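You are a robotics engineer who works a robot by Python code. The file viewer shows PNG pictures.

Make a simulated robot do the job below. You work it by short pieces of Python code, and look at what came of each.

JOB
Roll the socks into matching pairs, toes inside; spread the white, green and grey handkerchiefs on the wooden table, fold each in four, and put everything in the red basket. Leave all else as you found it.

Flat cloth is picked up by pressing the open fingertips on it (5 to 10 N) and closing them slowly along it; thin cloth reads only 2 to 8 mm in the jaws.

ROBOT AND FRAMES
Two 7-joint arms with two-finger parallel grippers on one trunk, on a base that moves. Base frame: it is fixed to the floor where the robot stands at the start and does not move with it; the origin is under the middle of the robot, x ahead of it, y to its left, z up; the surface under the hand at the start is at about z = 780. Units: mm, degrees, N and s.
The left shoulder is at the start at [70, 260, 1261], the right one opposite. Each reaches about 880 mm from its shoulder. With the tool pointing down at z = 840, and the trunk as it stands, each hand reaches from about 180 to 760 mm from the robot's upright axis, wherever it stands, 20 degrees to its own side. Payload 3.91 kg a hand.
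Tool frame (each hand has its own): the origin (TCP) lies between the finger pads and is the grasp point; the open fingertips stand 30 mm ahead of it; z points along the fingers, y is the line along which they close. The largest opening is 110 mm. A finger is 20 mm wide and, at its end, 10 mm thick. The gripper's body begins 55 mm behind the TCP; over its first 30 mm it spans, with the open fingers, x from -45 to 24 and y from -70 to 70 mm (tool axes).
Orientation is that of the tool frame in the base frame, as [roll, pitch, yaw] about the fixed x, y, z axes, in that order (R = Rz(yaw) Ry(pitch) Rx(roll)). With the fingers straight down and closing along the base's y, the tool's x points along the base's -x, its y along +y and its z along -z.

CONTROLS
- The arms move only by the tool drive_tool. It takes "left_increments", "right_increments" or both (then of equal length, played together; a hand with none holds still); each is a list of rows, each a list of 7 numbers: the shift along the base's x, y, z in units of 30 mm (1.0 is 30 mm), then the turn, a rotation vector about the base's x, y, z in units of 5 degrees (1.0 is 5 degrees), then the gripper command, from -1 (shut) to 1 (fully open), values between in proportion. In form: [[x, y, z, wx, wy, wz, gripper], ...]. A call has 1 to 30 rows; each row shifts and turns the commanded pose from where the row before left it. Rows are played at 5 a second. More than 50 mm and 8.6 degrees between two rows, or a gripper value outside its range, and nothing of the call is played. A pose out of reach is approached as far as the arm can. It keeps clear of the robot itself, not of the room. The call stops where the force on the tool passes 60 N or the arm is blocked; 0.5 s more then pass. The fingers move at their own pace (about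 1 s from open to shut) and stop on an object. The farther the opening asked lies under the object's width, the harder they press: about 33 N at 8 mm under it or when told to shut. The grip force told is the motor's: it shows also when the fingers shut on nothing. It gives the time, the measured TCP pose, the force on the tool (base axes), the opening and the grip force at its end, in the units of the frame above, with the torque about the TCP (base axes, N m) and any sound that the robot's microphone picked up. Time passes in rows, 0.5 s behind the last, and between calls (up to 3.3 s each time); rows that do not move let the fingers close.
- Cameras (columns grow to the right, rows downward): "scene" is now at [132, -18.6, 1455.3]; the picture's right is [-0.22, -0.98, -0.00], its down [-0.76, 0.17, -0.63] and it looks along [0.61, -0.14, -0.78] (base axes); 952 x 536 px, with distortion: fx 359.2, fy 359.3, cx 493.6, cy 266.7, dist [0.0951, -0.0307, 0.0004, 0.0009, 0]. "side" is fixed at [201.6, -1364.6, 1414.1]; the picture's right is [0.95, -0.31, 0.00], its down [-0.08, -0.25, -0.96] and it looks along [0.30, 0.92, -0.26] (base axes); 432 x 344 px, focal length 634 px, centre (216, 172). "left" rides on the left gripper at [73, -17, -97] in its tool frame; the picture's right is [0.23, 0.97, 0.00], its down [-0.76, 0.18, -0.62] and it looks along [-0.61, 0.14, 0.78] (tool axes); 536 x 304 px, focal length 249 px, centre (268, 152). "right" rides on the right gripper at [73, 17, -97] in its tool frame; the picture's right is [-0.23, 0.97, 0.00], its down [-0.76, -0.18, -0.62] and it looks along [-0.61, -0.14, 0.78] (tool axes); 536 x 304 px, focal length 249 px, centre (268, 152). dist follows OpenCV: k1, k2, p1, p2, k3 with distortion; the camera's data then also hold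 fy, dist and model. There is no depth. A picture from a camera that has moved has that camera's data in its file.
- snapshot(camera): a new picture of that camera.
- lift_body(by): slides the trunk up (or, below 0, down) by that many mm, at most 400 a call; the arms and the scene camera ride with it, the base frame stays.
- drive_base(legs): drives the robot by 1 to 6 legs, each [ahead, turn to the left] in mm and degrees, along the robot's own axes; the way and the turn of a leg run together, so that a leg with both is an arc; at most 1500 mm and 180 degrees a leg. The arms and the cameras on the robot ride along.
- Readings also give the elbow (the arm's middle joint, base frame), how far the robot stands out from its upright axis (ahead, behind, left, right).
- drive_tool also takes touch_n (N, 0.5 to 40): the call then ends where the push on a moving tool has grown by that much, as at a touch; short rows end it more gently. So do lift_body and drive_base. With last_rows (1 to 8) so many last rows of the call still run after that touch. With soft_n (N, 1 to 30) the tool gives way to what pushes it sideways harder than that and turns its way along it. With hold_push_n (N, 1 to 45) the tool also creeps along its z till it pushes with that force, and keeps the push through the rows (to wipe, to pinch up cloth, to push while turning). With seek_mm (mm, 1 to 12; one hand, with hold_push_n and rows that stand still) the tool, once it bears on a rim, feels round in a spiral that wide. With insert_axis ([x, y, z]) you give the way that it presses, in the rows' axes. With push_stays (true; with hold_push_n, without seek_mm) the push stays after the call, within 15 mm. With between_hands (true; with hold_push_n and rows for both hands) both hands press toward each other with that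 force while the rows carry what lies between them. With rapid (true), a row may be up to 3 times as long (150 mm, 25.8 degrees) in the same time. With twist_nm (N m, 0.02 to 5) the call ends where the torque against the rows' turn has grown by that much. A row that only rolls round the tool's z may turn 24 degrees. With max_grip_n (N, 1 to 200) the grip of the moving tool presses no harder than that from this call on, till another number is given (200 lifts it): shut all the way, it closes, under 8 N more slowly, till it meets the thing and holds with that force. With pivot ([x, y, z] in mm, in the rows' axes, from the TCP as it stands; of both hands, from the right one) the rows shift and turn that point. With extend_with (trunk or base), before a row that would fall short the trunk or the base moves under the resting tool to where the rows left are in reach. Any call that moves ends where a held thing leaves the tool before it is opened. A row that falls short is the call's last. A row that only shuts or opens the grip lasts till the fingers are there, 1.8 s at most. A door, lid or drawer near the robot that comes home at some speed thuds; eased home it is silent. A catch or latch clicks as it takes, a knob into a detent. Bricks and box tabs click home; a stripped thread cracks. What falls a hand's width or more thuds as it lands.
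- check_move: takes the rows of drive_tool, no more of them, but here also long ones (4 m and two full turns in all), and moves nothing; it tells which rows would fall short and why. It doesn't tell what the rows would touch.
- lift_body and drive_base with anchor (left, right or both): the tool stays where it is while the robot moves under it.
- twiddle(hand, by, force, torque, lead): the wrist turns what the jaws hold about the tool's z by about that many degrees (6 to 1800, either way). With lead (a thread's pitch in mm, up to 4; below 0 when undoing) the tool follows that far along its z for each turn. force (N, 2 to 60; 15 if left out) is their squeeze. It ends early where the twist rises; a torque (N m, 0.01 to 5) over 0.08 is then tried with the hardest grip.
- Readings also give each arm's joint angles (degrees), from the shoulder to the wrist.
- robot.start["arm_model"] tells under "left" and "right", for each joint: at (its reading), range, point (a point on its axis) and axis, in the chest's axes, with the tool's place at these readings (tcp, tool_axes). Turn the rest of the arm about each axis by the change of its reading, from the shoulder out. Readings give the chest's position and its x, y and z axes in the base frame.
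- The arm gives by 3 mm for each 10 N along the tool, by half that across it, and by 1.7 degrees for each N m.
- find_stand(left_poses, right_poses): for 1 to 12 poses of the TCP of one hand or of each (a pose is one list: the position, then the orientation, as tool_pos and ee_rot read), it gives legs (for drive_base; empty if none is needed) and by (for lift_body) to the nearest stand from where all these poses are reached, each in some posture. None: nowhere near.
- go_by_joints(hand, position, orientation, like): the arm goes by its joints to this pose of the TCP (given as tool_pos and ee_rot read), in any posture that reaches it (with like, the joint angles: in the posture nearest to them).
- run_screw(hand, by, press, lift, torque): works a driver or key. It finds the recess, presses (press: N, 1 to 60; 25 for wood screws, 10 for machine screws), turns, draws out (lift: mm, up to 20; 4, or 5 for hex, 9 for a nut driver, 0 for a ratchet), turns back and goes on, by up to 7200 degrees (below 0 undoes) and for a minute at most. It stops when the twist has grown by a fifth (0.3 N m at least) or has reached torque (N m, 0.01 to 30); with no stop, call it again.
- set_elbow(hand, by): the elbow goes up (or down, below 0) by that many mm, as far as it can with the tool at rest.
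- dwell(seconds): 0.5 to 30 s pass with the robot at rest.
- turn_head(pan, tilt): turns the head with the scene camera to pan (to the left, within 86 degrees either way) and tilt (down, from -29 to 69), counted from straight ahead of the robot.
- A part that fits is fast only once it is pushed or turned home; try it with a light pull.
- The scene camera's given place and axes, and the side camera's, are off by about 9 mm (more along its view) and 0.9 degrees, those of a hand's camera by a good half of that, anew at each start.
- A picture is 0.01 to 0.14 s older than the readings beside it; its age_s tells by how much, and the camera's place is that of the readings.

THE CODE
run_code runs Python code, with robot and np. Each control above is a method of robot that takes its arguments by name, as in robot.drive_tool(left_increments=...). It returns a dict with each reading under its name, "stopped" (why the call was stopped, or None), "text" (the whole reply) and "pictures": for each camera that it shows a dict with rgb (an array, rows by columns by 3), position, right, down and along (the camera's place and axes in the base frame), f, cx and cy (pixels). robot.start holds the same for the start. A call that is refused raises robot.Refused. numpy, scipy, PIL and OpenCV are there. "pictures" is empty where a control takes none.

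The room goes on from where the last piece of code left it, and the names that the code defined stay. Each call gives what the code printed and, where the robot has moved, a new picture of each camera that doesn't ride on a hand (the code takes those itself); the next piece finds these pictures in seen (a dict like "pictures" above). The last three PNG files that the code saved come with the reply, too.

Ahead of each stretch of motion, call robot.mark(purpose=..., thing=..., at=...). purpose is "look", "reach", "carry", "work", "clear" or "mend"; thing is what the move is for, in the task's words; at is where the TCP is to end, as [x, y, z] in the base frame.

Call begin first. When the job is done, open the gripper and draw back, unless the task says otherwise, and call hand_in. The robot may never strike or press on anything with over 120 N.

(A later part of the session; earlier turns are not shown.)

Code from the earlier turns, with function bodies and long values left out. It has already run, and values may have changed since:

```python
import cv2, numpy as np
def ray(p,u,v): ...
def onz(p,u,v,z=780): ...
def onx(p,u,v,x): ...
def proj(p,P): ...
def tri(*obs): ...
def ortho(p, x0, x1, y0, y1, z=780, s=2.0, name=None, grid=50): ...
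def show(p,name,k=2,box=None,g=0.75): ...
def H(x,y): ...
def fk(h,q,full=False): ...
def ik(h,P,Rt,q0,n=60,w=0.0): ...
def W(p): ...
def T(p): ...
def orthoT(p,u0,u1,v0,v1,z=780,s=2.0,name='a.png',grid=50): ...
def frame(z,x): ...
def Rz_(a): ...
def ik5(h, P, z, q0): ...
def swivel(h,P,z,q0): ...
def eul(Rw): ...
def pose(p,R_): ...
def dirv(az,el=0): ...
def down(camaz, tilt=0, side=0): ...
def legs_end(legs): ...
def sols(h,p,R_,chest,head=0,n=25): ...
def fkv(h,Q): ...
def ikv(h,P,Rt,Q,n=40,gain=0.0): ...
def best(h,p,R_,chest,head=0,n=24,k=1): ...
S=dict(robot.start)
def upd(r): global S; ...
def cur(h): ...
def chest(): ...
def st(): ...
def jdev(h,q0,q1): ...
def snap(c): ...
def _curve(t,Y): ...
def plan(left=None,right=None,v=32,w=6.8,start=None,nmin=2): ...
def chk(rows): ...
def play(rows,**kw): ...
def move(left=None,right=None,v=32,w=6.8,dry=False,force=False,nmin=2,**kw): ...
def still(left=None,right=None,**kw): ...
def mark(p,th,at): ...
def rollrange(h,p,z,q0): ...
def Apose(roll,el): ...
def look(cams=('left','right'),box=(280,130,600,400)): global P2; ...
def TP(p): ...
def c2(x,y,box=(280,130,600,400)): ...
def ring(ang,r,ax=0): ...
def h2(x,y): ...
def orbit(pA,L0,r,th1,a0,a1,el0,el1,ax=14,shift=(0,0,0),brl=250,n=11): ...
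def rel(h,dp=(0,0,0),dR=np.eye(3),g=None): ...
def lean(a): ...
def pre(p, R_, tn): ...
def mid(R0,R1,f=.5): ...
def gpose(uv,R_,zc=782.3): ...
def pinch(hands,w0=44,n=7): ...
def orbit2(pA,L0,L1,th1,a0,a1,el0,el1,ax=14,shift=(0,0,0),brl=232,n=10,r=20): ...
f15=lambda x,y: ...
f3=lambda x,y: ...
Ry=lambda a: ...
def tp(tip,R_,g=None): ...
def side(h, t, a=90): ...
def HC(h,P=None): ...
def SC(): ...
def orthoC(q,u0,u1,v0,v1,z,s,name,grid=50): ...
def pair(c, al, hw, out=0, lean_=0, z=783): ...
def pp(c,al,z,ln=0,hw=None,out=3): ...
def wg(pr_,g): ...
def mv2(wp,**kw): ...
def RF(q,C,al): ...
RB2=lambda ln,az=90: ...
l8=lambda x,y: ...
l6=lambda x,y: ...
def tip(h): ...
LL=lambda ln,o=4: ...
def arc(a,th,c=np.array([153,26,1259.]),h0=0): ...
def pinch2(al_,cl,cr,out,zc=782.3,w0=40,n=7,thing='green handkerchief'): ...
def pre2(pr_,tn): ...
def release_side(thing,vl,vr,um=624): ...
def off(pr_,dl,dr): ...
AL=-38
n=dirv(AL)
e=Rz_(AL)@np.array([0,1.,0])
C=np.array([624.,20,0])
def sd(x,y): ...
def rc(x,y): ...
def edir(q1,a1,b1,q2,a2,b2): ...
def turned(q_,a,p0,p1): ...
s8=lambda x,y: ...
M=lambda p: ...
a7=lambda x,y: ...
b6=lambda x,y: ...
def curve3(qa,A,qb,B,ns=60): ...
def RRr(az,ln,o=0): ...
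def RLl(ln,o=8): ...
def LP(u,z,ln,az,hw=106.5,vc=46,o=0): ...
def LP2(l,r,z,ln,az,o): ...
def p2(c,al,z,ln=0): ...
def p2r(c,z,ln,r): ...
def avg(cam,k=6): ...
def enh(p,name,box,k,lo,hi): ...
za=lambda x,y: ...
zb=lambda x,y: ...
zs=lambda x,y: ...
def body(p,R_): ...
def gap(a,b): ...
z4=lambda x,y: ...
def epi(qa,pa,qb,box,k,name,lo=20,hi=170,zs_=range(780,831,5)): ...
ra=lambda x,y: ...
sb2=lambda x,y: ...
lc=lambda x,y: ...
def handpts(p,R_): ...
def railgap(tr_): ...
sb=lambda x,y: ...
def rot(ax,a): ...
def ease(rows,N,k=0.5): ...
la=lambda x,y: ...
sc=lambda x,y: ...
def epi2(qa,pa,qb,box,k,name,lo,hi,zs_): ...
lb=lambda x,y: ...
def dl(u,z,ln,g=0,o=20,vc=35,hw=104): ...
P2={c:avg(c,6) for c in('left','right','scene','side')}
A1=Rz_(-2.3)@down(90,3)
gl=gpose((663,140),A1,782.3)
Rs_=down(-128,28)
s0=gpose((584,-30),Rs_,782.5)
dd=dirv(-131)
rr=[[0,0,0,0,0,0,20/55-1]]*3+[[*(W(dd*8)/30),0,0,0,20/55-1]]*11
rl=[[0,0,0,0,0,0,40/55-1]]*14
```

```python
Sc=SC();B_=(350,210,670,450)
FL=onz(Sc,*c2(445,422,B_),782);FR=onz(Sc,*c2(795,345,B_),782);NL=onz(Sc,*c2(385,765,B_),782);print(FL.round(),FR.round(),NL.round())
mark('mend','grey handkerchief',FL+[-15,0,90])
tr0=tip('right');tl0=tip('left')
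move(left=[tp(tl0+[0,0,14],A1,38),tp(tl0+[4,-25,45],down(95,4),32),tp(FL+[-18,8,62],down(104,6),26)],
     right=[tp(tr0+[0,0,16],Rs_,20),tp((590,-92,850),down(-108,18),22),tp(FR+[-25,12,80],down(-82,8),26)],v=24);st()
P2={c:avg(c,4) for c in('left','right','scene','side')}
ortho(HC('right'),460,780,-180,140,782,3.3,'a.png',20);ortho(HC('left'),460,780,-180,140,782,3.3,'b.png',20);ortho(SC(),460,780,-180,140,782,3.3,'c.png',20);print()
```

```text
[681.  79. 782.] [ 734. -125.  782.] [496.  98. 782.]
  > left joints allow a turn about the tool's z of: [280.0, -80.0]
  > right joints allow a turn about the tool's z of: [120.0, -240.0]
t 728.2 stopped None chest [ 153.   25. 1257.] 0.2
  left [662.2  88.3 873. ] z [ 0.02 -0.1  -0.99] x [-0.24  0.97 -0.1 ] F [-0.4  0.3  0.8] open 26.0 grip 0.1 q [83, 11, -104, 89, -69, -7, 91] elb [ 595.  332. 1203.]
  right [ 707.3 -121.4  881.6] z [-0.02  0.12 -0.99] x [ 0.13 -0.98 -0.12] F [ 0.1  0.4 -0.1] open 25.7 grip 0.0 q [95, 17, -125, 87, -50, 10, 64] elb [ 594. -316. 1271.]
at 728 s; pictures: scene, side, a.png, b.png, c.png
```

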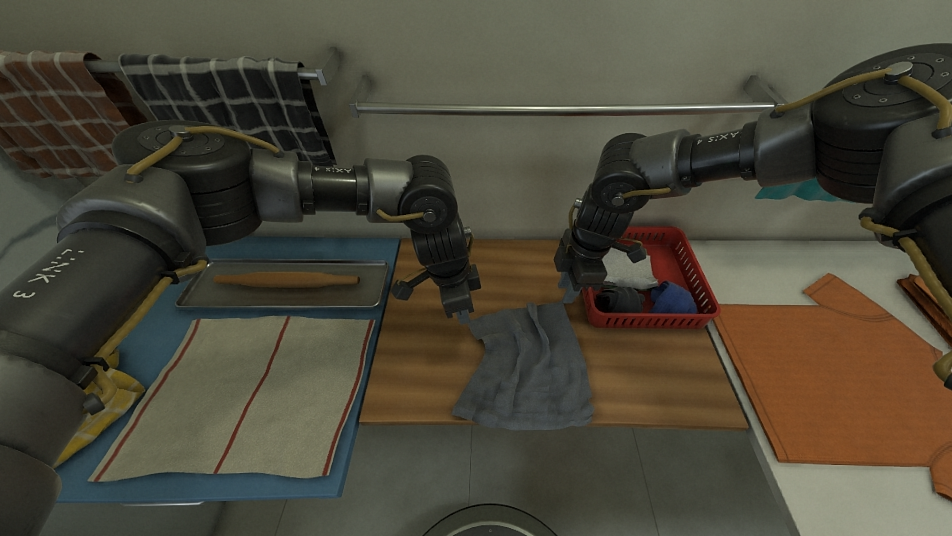

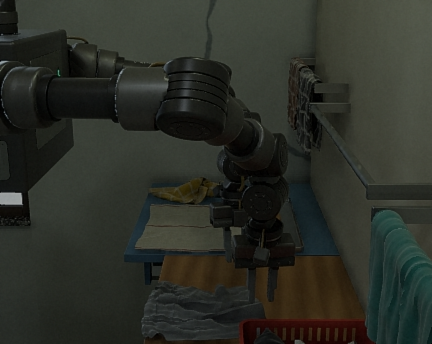

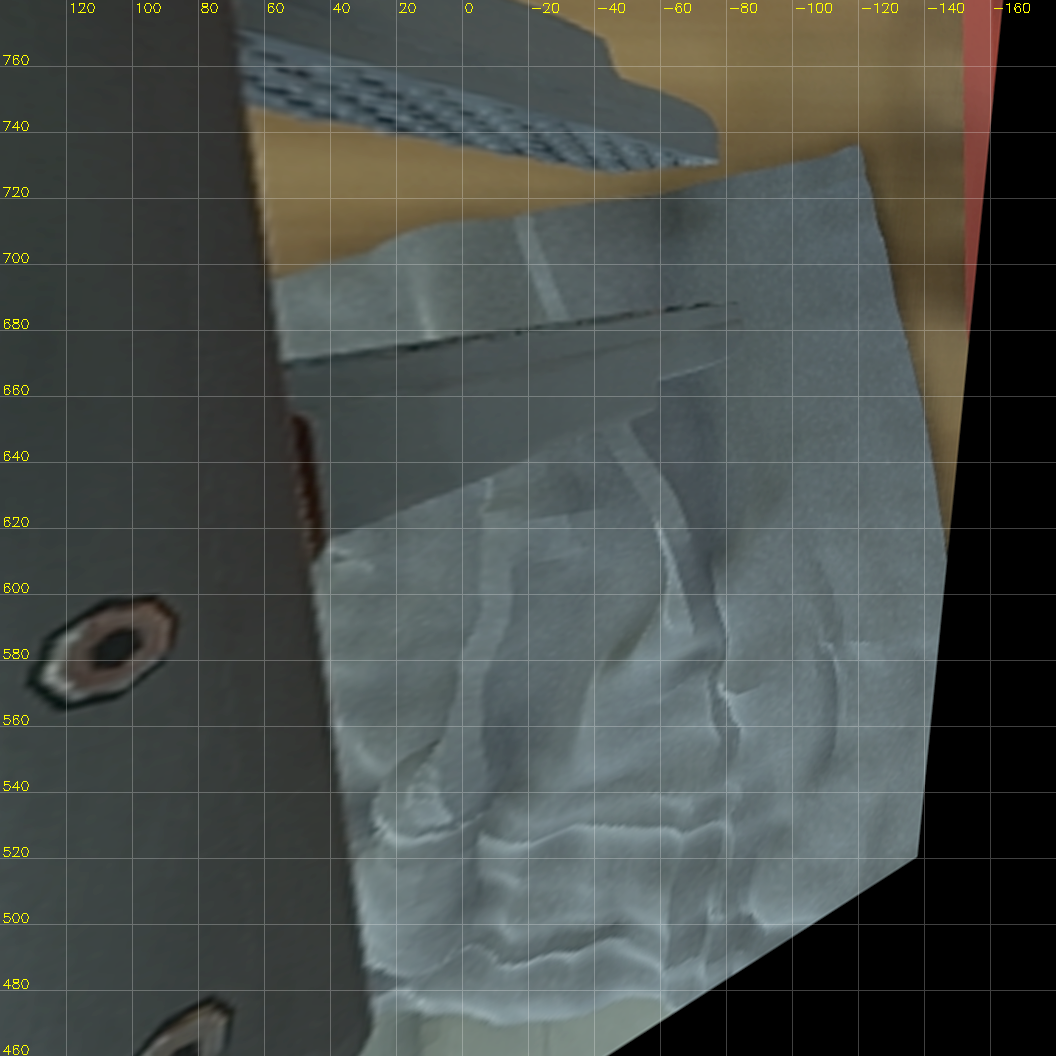

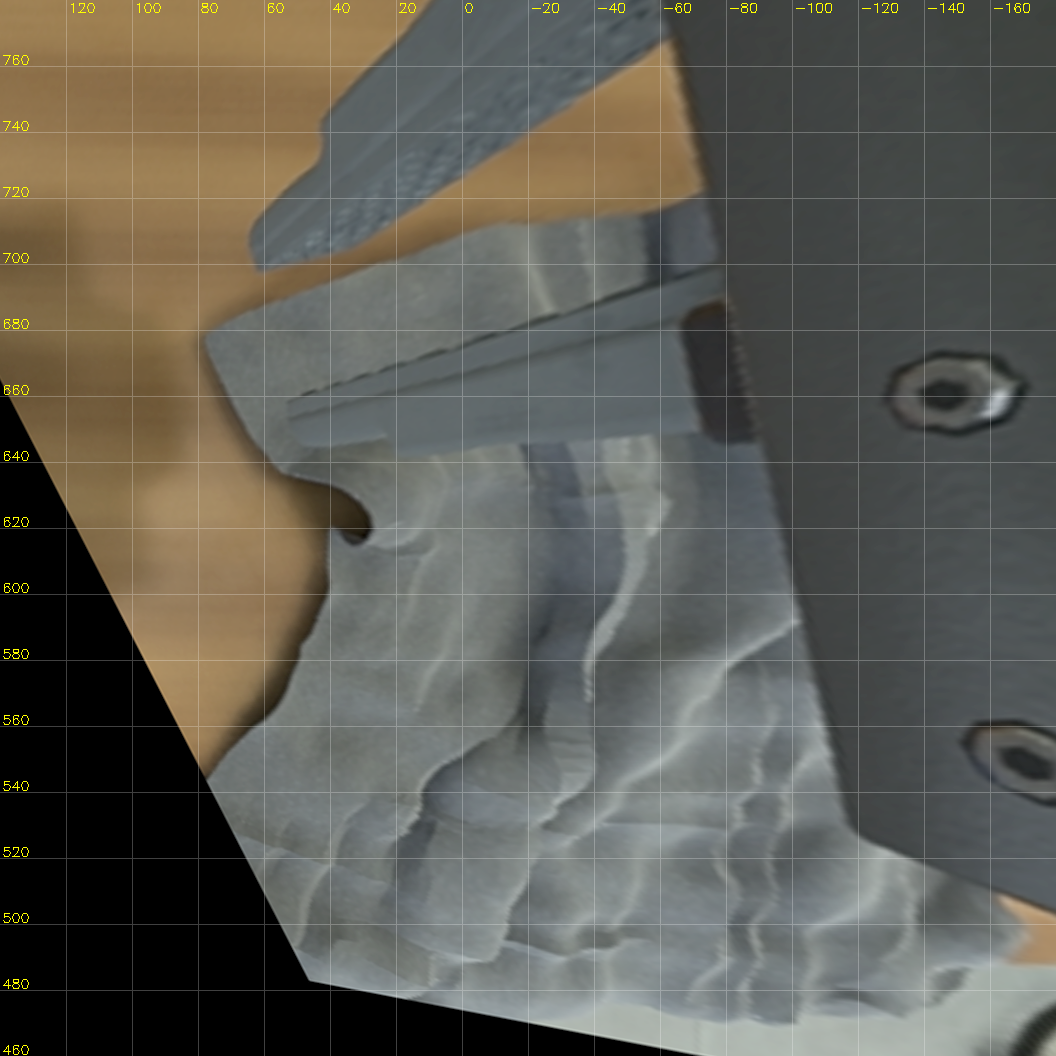

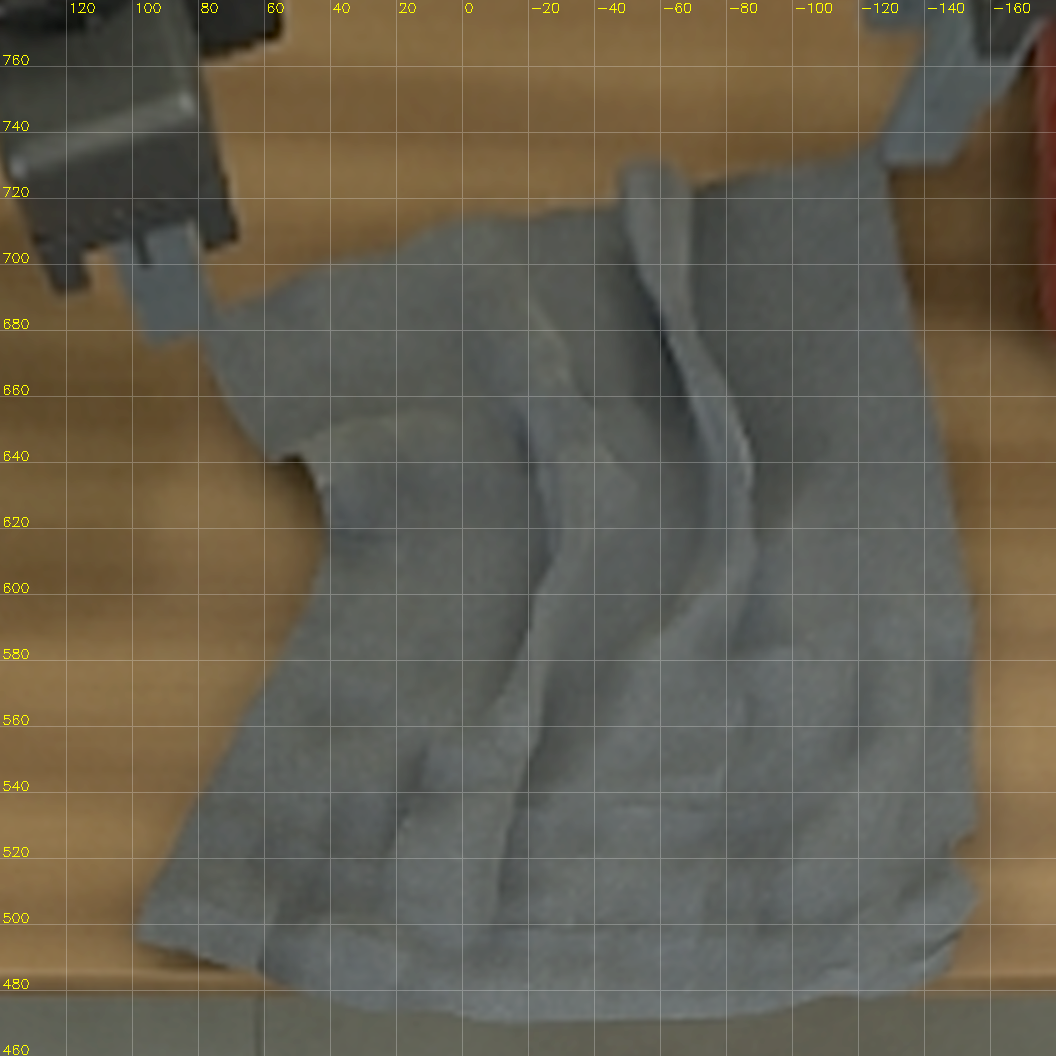

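```python
Ra=down(110,1);Rb=down(-77,2)
pl=gpose((662,49),Ra,782.3);pr_=gpose((707.5,-105),Rb,782.3)
mark('mend','grey handkerchief',pl)
move(left=[(pl+[0,8,16],Ra,15),(pl+[0,0,0.4],Ra,15)],right=[(pr_+[0,-2,16],Rb,15),(pr_+[0,0,0.4],Rb,15)],v=20)
zl=pl[2]+0.4;zr=pr_[2]+0.4
wl=[((690,98,zl),down(102,1),15),((730,130,zl),down(93,1),15),((764,135,zl),down(90,1),15)]
wr=[((716,-90,zr),down(-81,2),15),((736,-75,zr),down(-88,2),15),((764,-73,zr),down(-90,2),15)]
mark('mend','grey handkerchief',wl[-1][0])
rows,tr=plan(wl,wr,11,4);rows={h:np.r_[[[0,0,0,0,0,0,15/55-1]]*3,a] for h,a in rows.items()}
print(chk(rows),np.linalg.norm(tr['left'][0]-tr['right'][0],axis=1).round())
play(rows,hold_push_n=3.5);st();look(box=(350,210,670,450))
```

```text
> left joints allow a turn about the tool's z of: [290.0, -80.0]
  > right joints allow a turn about the tool's z of: [130.0, -240.0]
every row is in reach [162. 166. 171. 178. 184. 189. 193. 197. 201. 204. 205. 207. 207. 208.]
  > left joints allow a turn about the tool's z of: [240.0, -150.0]
  > right joints allow a turn about the tool's z of: [150.0, -250.0]
t 733.5 stopped None chest [ 152.   26. 1257.] 0.2
  left [764.1 135.8 811.7] z [-0.   -0.02 -1.  ] x [-0.01  1.   -0.02] F [-1.2  0.5  2.9] open 14.9 grip 0.1 q [80, 2, -116, 50, -63, 9, 53] elb [ 593.  270. 1176.]
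  right [763.1 -72.2 811.5] z [-0.    0.03 -1.  ] x [-0.01 -1.   -0.03] F [-0.9 -0.3  2.6] open 14.6 grip 0.0 q [83, 0, -126, 54, -55, 15, 61] elb [ 597. -208. 1194.]
at 733 s; pictures: scene, side, a.png, b.png, c.png
```

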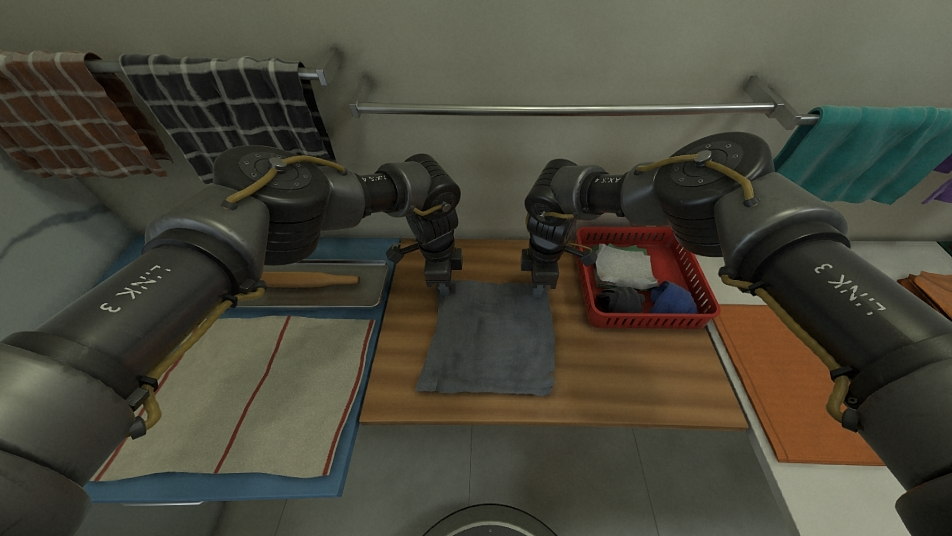

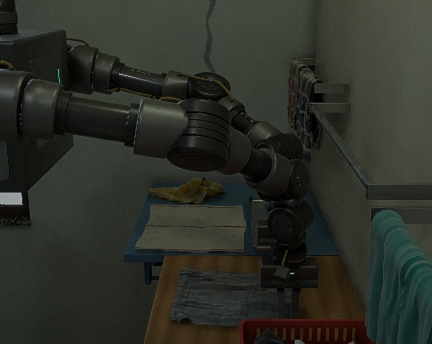

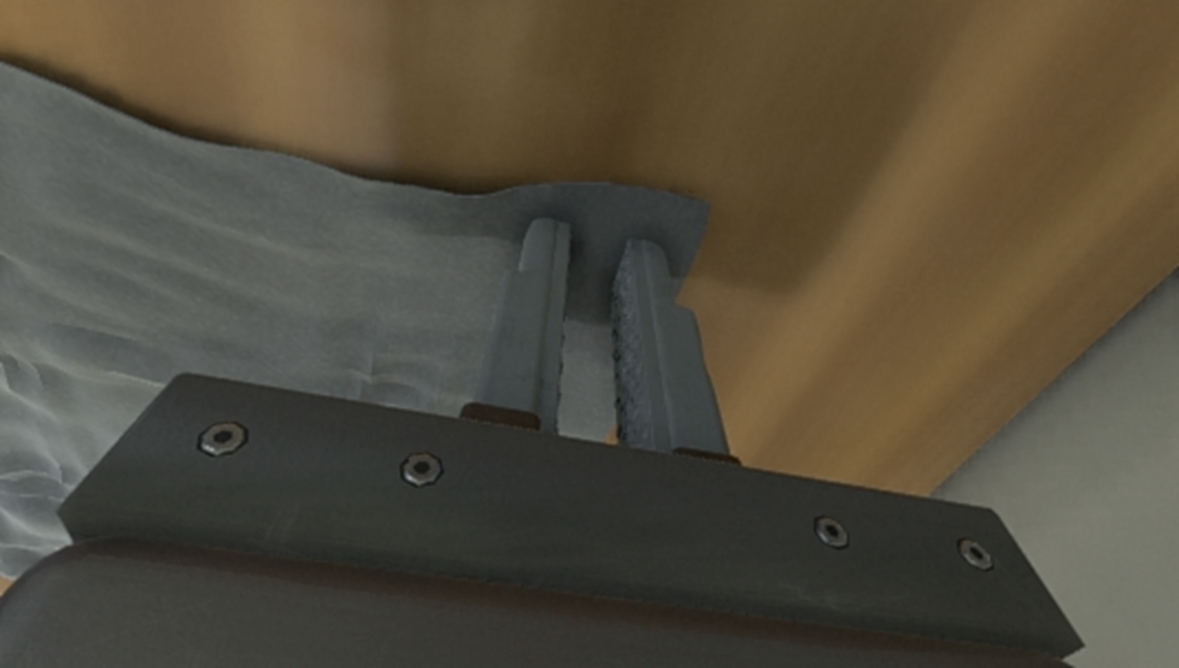

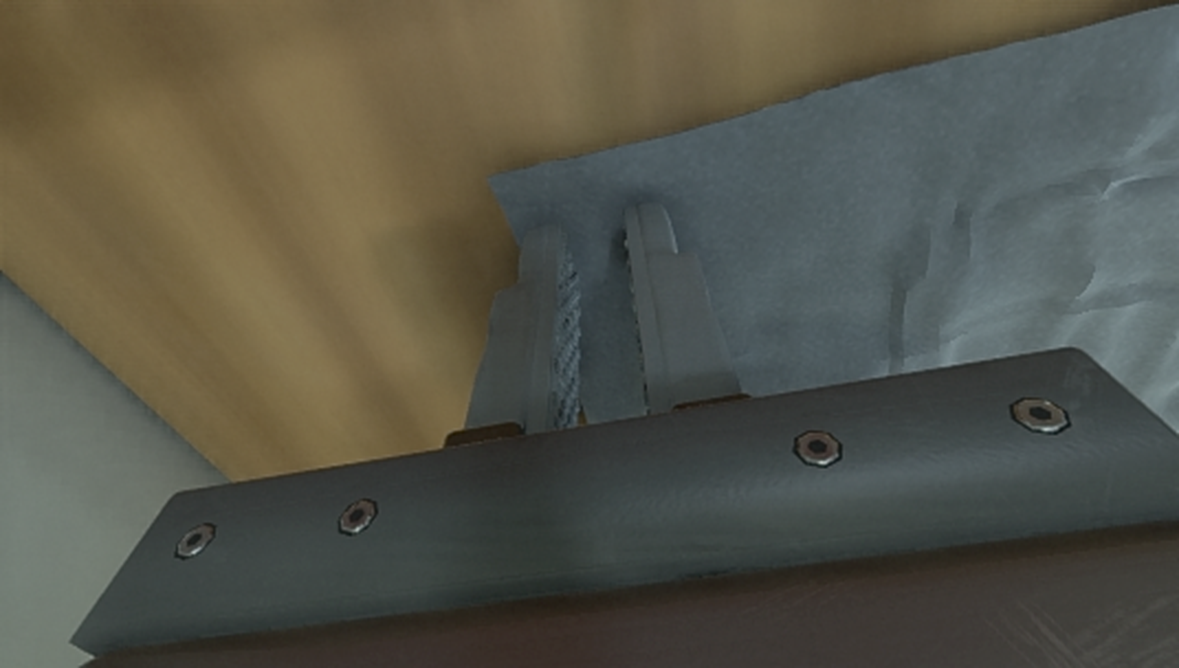

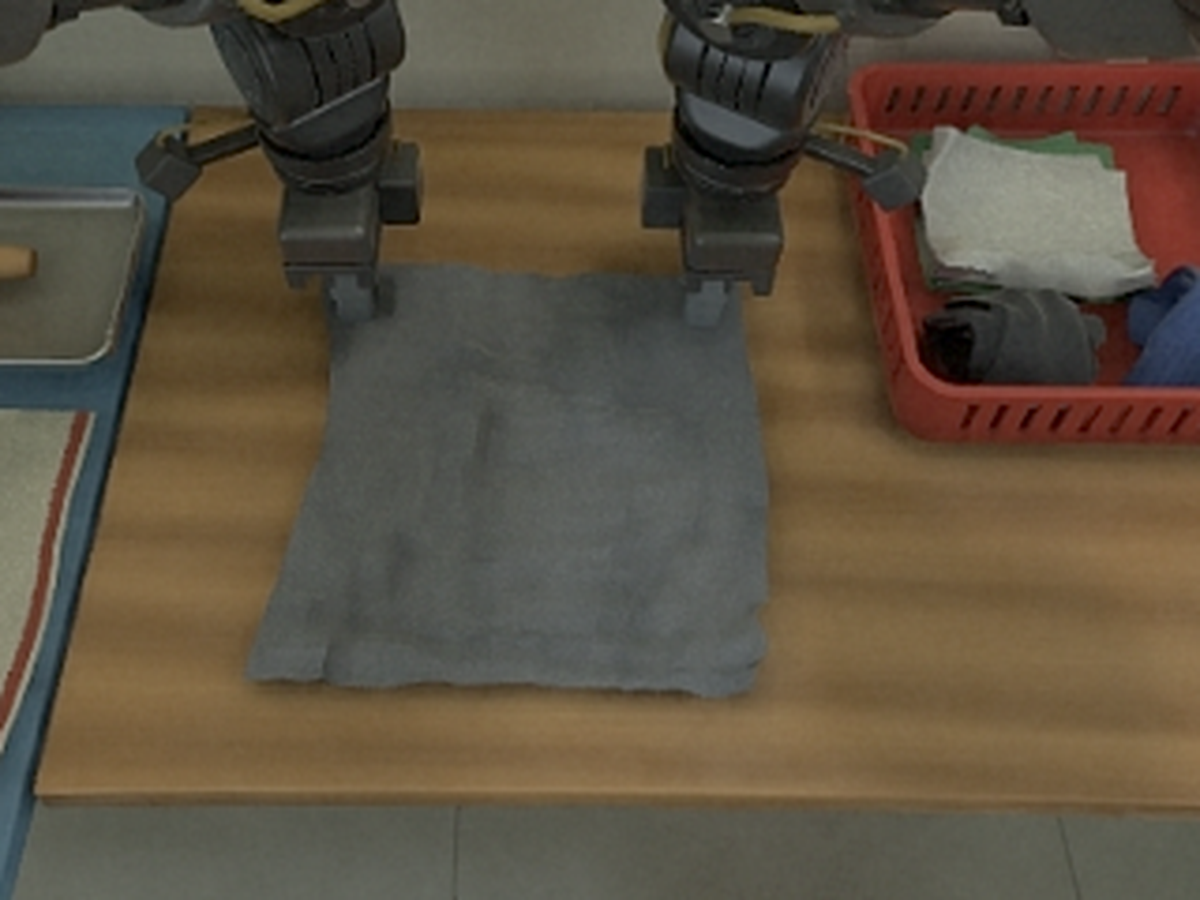

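```python
mark('reach','grey handkerchief',(660,140,880))
mv2([wg(pair((762,31),0,104,2,0,800),20),wg(pair((720,31),0,110,3,0,850),34),wg(pair((664,30),0,114,3,0,858),40)],v=24);st()
P2={c:avg(c,4) for c in('left','right','scene','side')}
ortho(HC('right'),490,830,-140,200,782,3.2,'a.png',20);ortho(HC('left'),490,830,-140,200,782,3.2,'b.png',20);ortho(SC(),490,830,-140,200,782,3.2,'c.png',20);print()
```

```text
> left joints allow a turn about the tool's z of: [260.0, -100.0]
  > right joints allow a turn about the tool's z of: [100.0, -260.0]
t 735.5 stopped None chest [ 152.   26. 1257.] 0.2
  left [664.5 145.3 886.6] z [ 0.01 -0.05 -1.  ] x [ 0.    1.   -0.05] F [-0.4  0.6  0.6] open 40.9 grip 0.1 q [86, 17, -106, 94, -70, -4, 76] elb [ 591.  369. 1225.]
  right [664.  -85.7 886.8] z [-0.    0.06 -1.  ] x [ 0.   -1.   -0.06] F [ 0.3 -0.6  0.1] open 40.6 grip 0.0 q [92, 14, -117, 95, -60, 1, 80] elb [ 597. -301. 1258.]
at 735 s; pictures: scene, side, a.png, b.png, c.png
```

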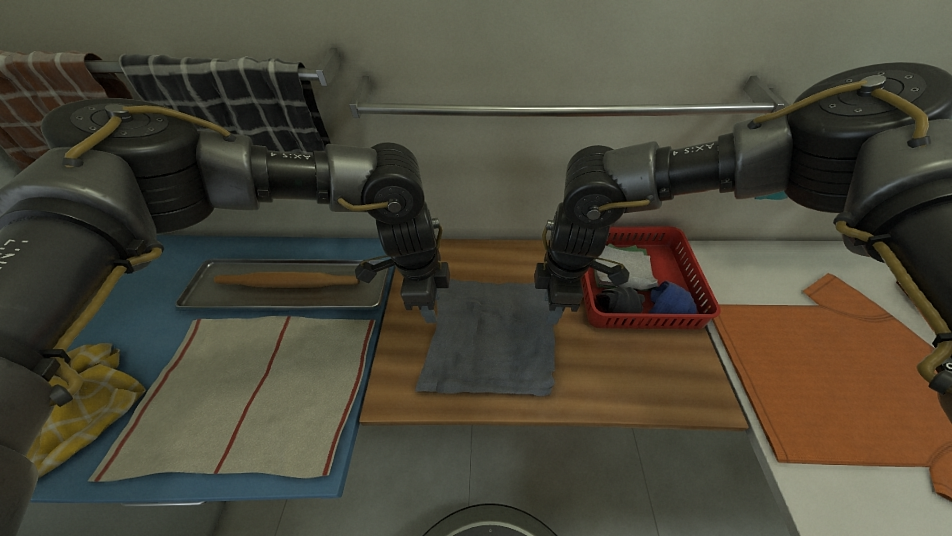

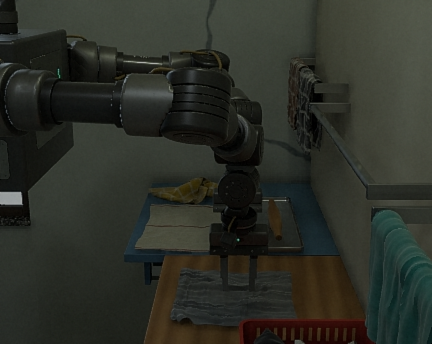

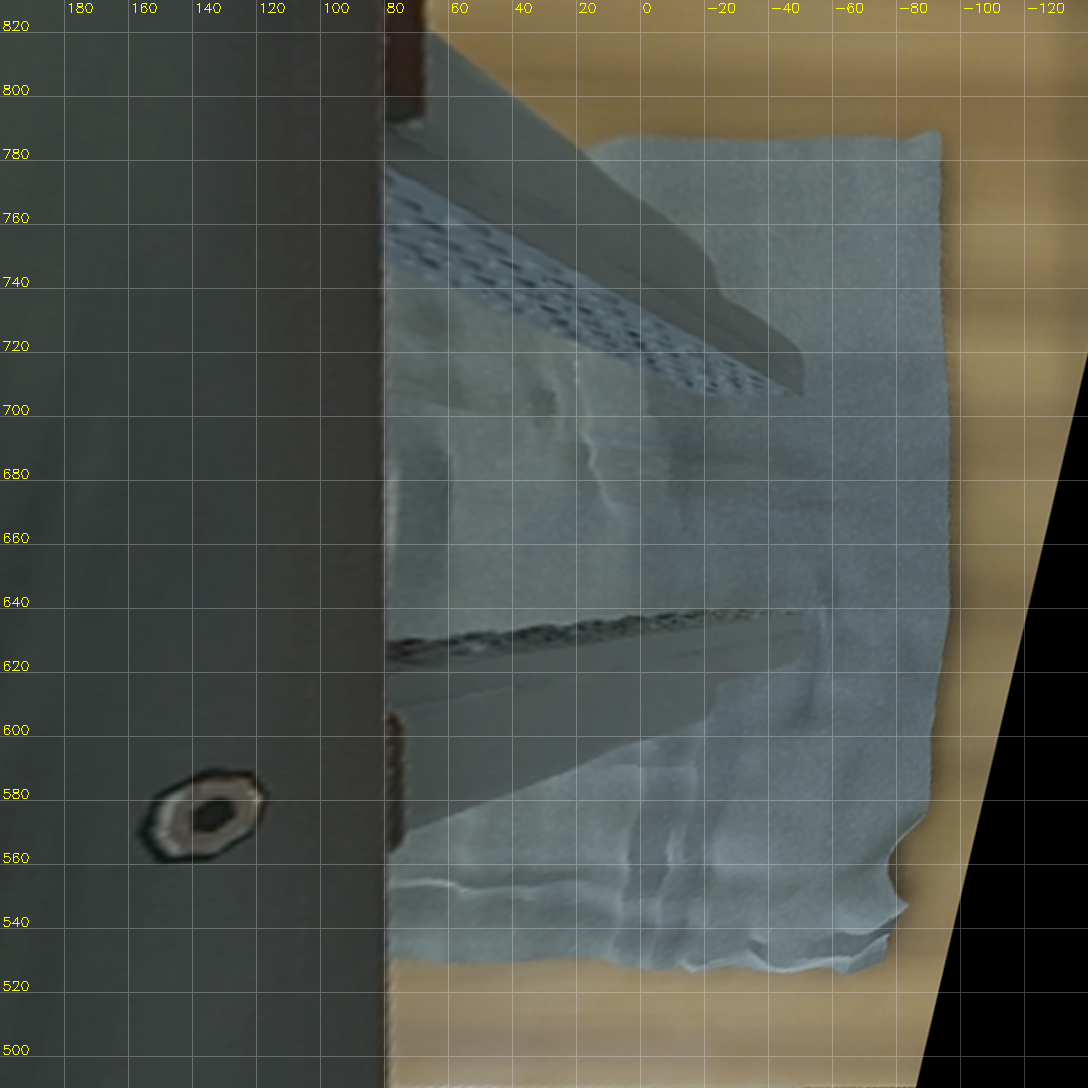

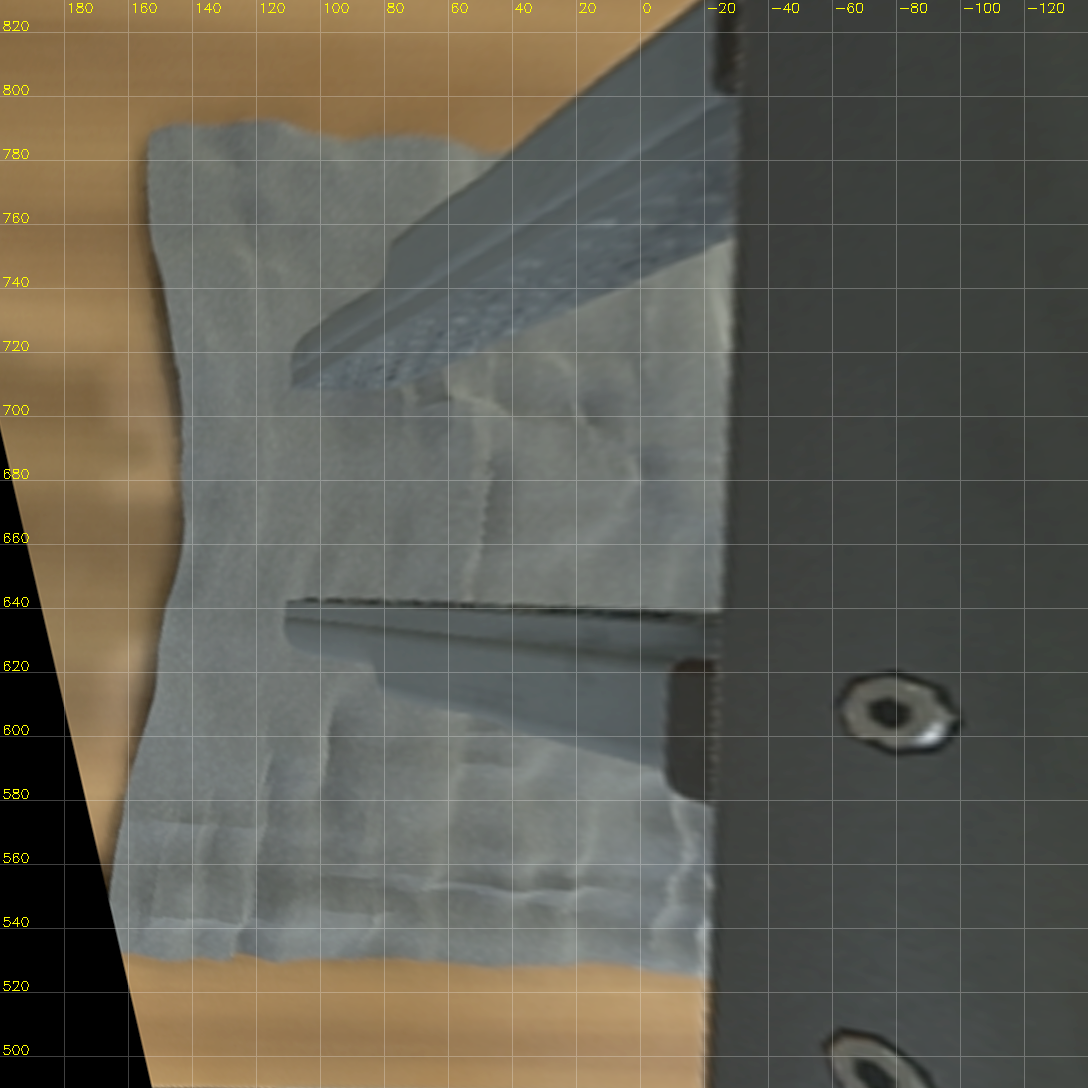

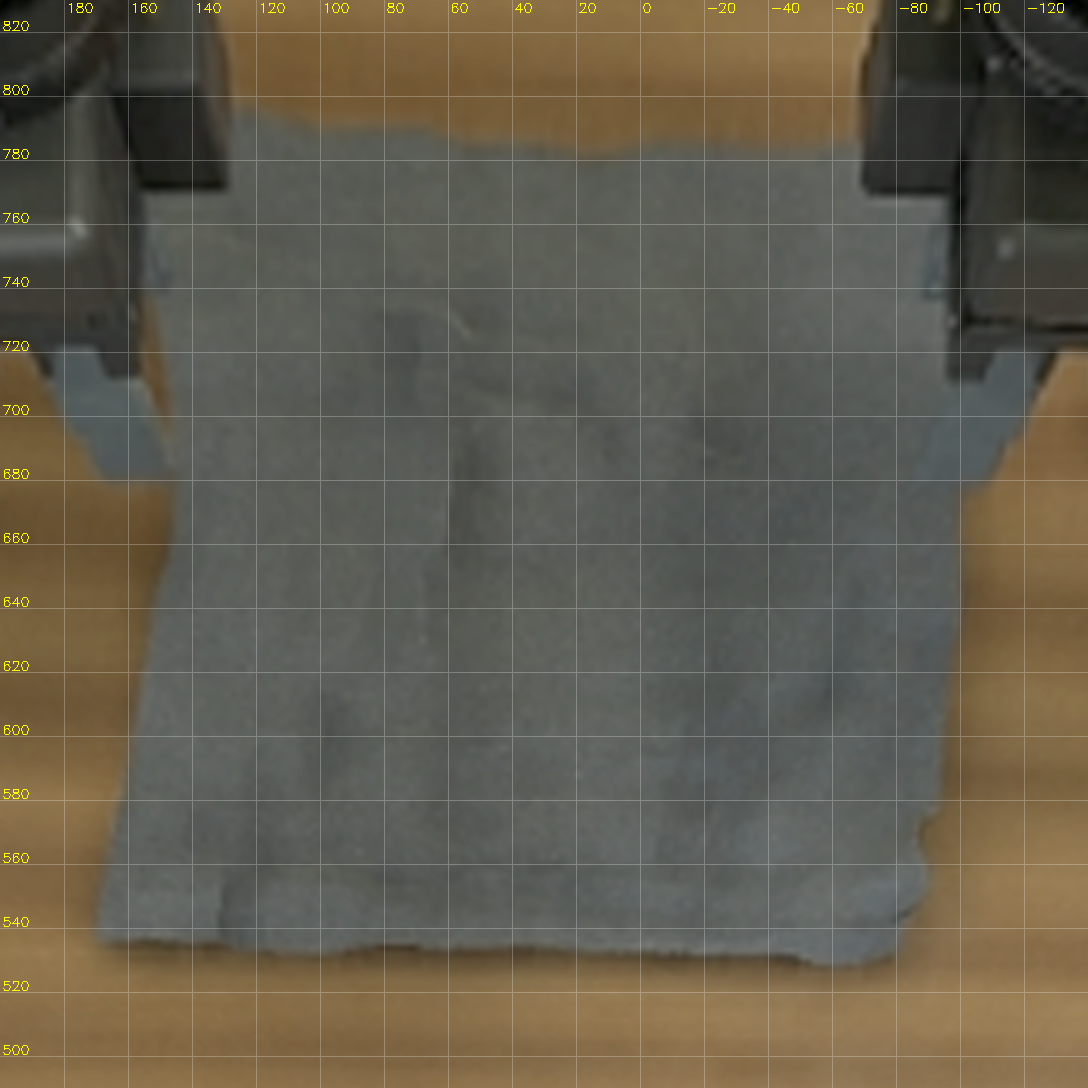

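```python
pinch2(-1.5,(661.5,129),(656,-81),3,thing='grey handkerchief');look(box=(350,210,670,450));print(AL,n,e,C)
```

```text
> left joints allow a turn about the tool's z of: [260.0, -110.0]
  > right joints allow a turn about the tool's z of: [100.0, -260.0]
  > left joints allow a turn about the tool's z of: [260.0, -110.0]
  > right joints allow a turn about the tool's z of: [100.0, -260.0]
t 745.2 stopped None chest [ 151.   26. 1257.] 0.2
  left [661.9 129.9 811.9] z [-0.   -0.05 -1.  ] x [ 0.03  1.   -0.05] F [-0.1  0.7  6.9] open 2.2 grip 7.1 q [78, 13, -109, 84, -64, -8, 69] elb [ 587.  344. 1172.]
  right [655.3 -82.1 811.5] z [ 0.    0.05 -1.  ] x [-0.03 -1.   -0.05] F [-0.9 -1.   7.2] open 2.8 grip 4.0 q [84, 12, -120, 88, -56, -4, 78] elb [ 596. -284. 1203.]
-38 [ 0.78801075 -0.61566148  0.        ] [0.61566148 0.78801075 0.        ] [624.  20.   0.]
at 745 s; pictures: scene, side, a.png, b.png, c.png
```

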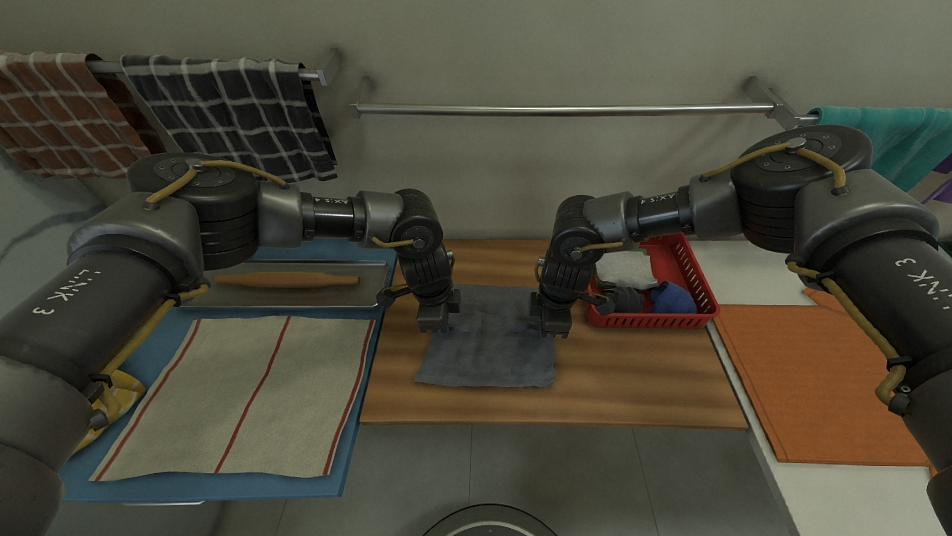

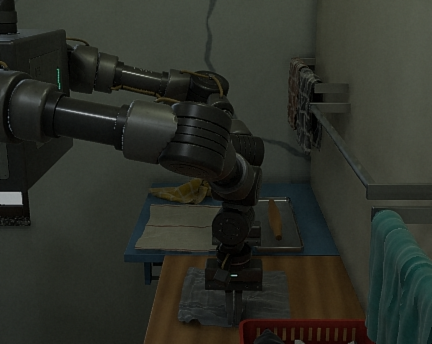

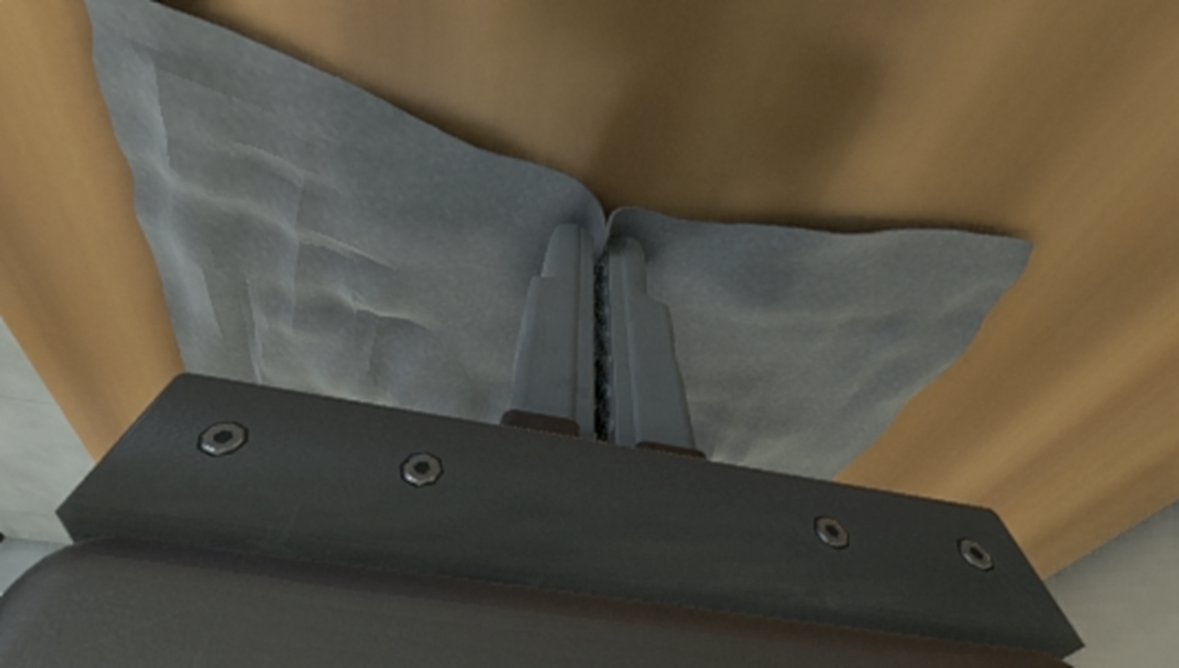

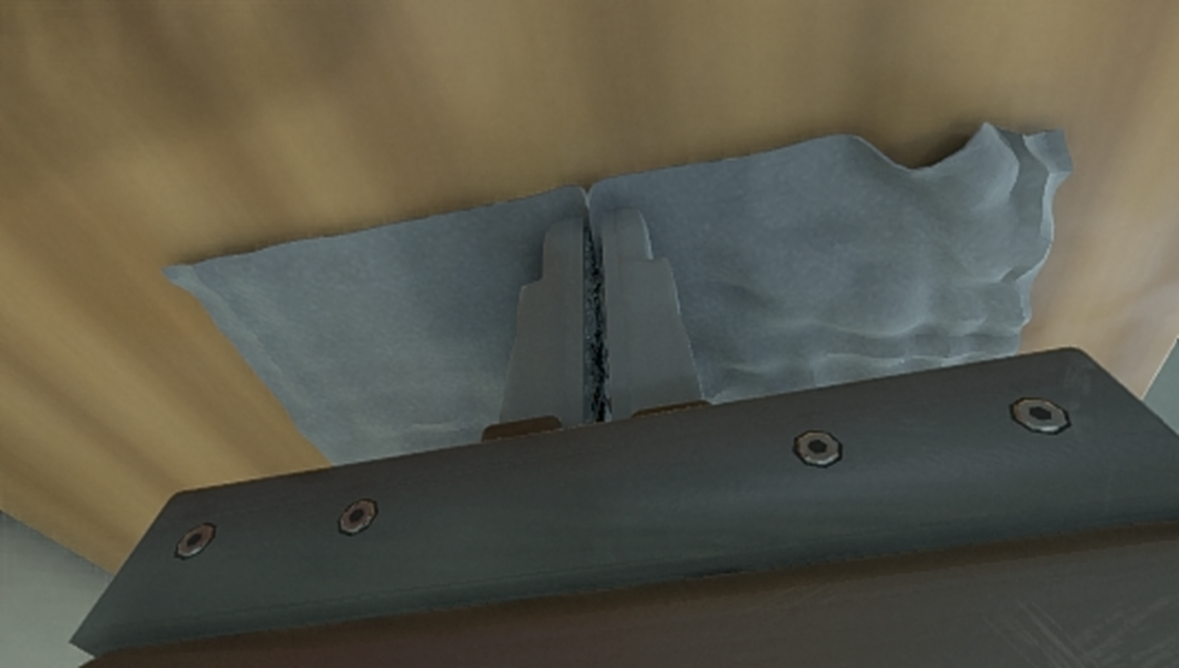

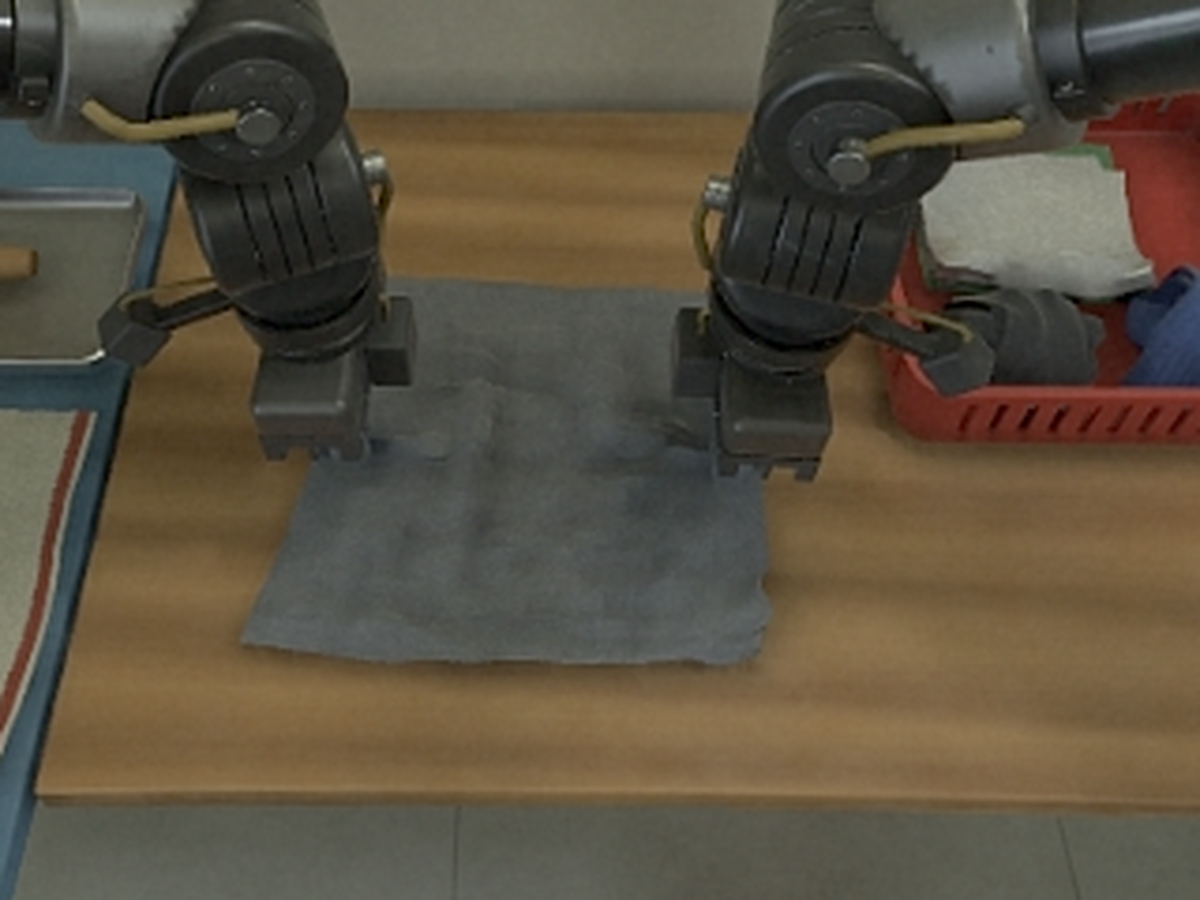

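```python
hw1=110.0;c_=(tip('left')+tip('right'))[:2]/2
mark('work','grey handkerchief',np.r_[(C+70*n)[:2],955])
mv2([pair(c_,-1.5,106,3,0,792),pp(c_,-1.5,816)],v=14);st()
if min(S['left_grasp_force'],S['right_grasp_force'])>12:
    mv2([pp(c_+[0,6],-8,878,2),pp((662,38),-25,918,8),pp(C+70*n,AL,925,14)],v=20);upd(robot.dwell(seconds=0.6));st()
look(box=(350,190,670,430))
```

```text
> left joints allow a turn about the tool's z of: [260.0, -100.0]
  > right joints allow a turn about the tool's z of: [100.0, -260.0]
t 747.0 stopped None chest [ 153.   26. 1257.] 0.2
  left [660.3 135.7 841.6] z [-0.   -0.05 -1.  ] x [ 0.02  1.   -0.05] F [-0.2  0.2  0.6] open 2.2 grip 7.3 q [81, 15, -107, 88, -67, -7, 72] elb [ 588.  356. 1191.]
  right [656.5 -88.3 843.5] z [ 0.    0.05 -1.  ] x [-0.02 -1.   -0.05] F [ 0.1 -0.5  0.1] open 1.9 grip 33.0 q [87, 14, -118, 92, -58, -3, 80] elb [ 597. -297. 1225.]
at 747 s; pictures: scene, side, a.png, b.png, c.png
```

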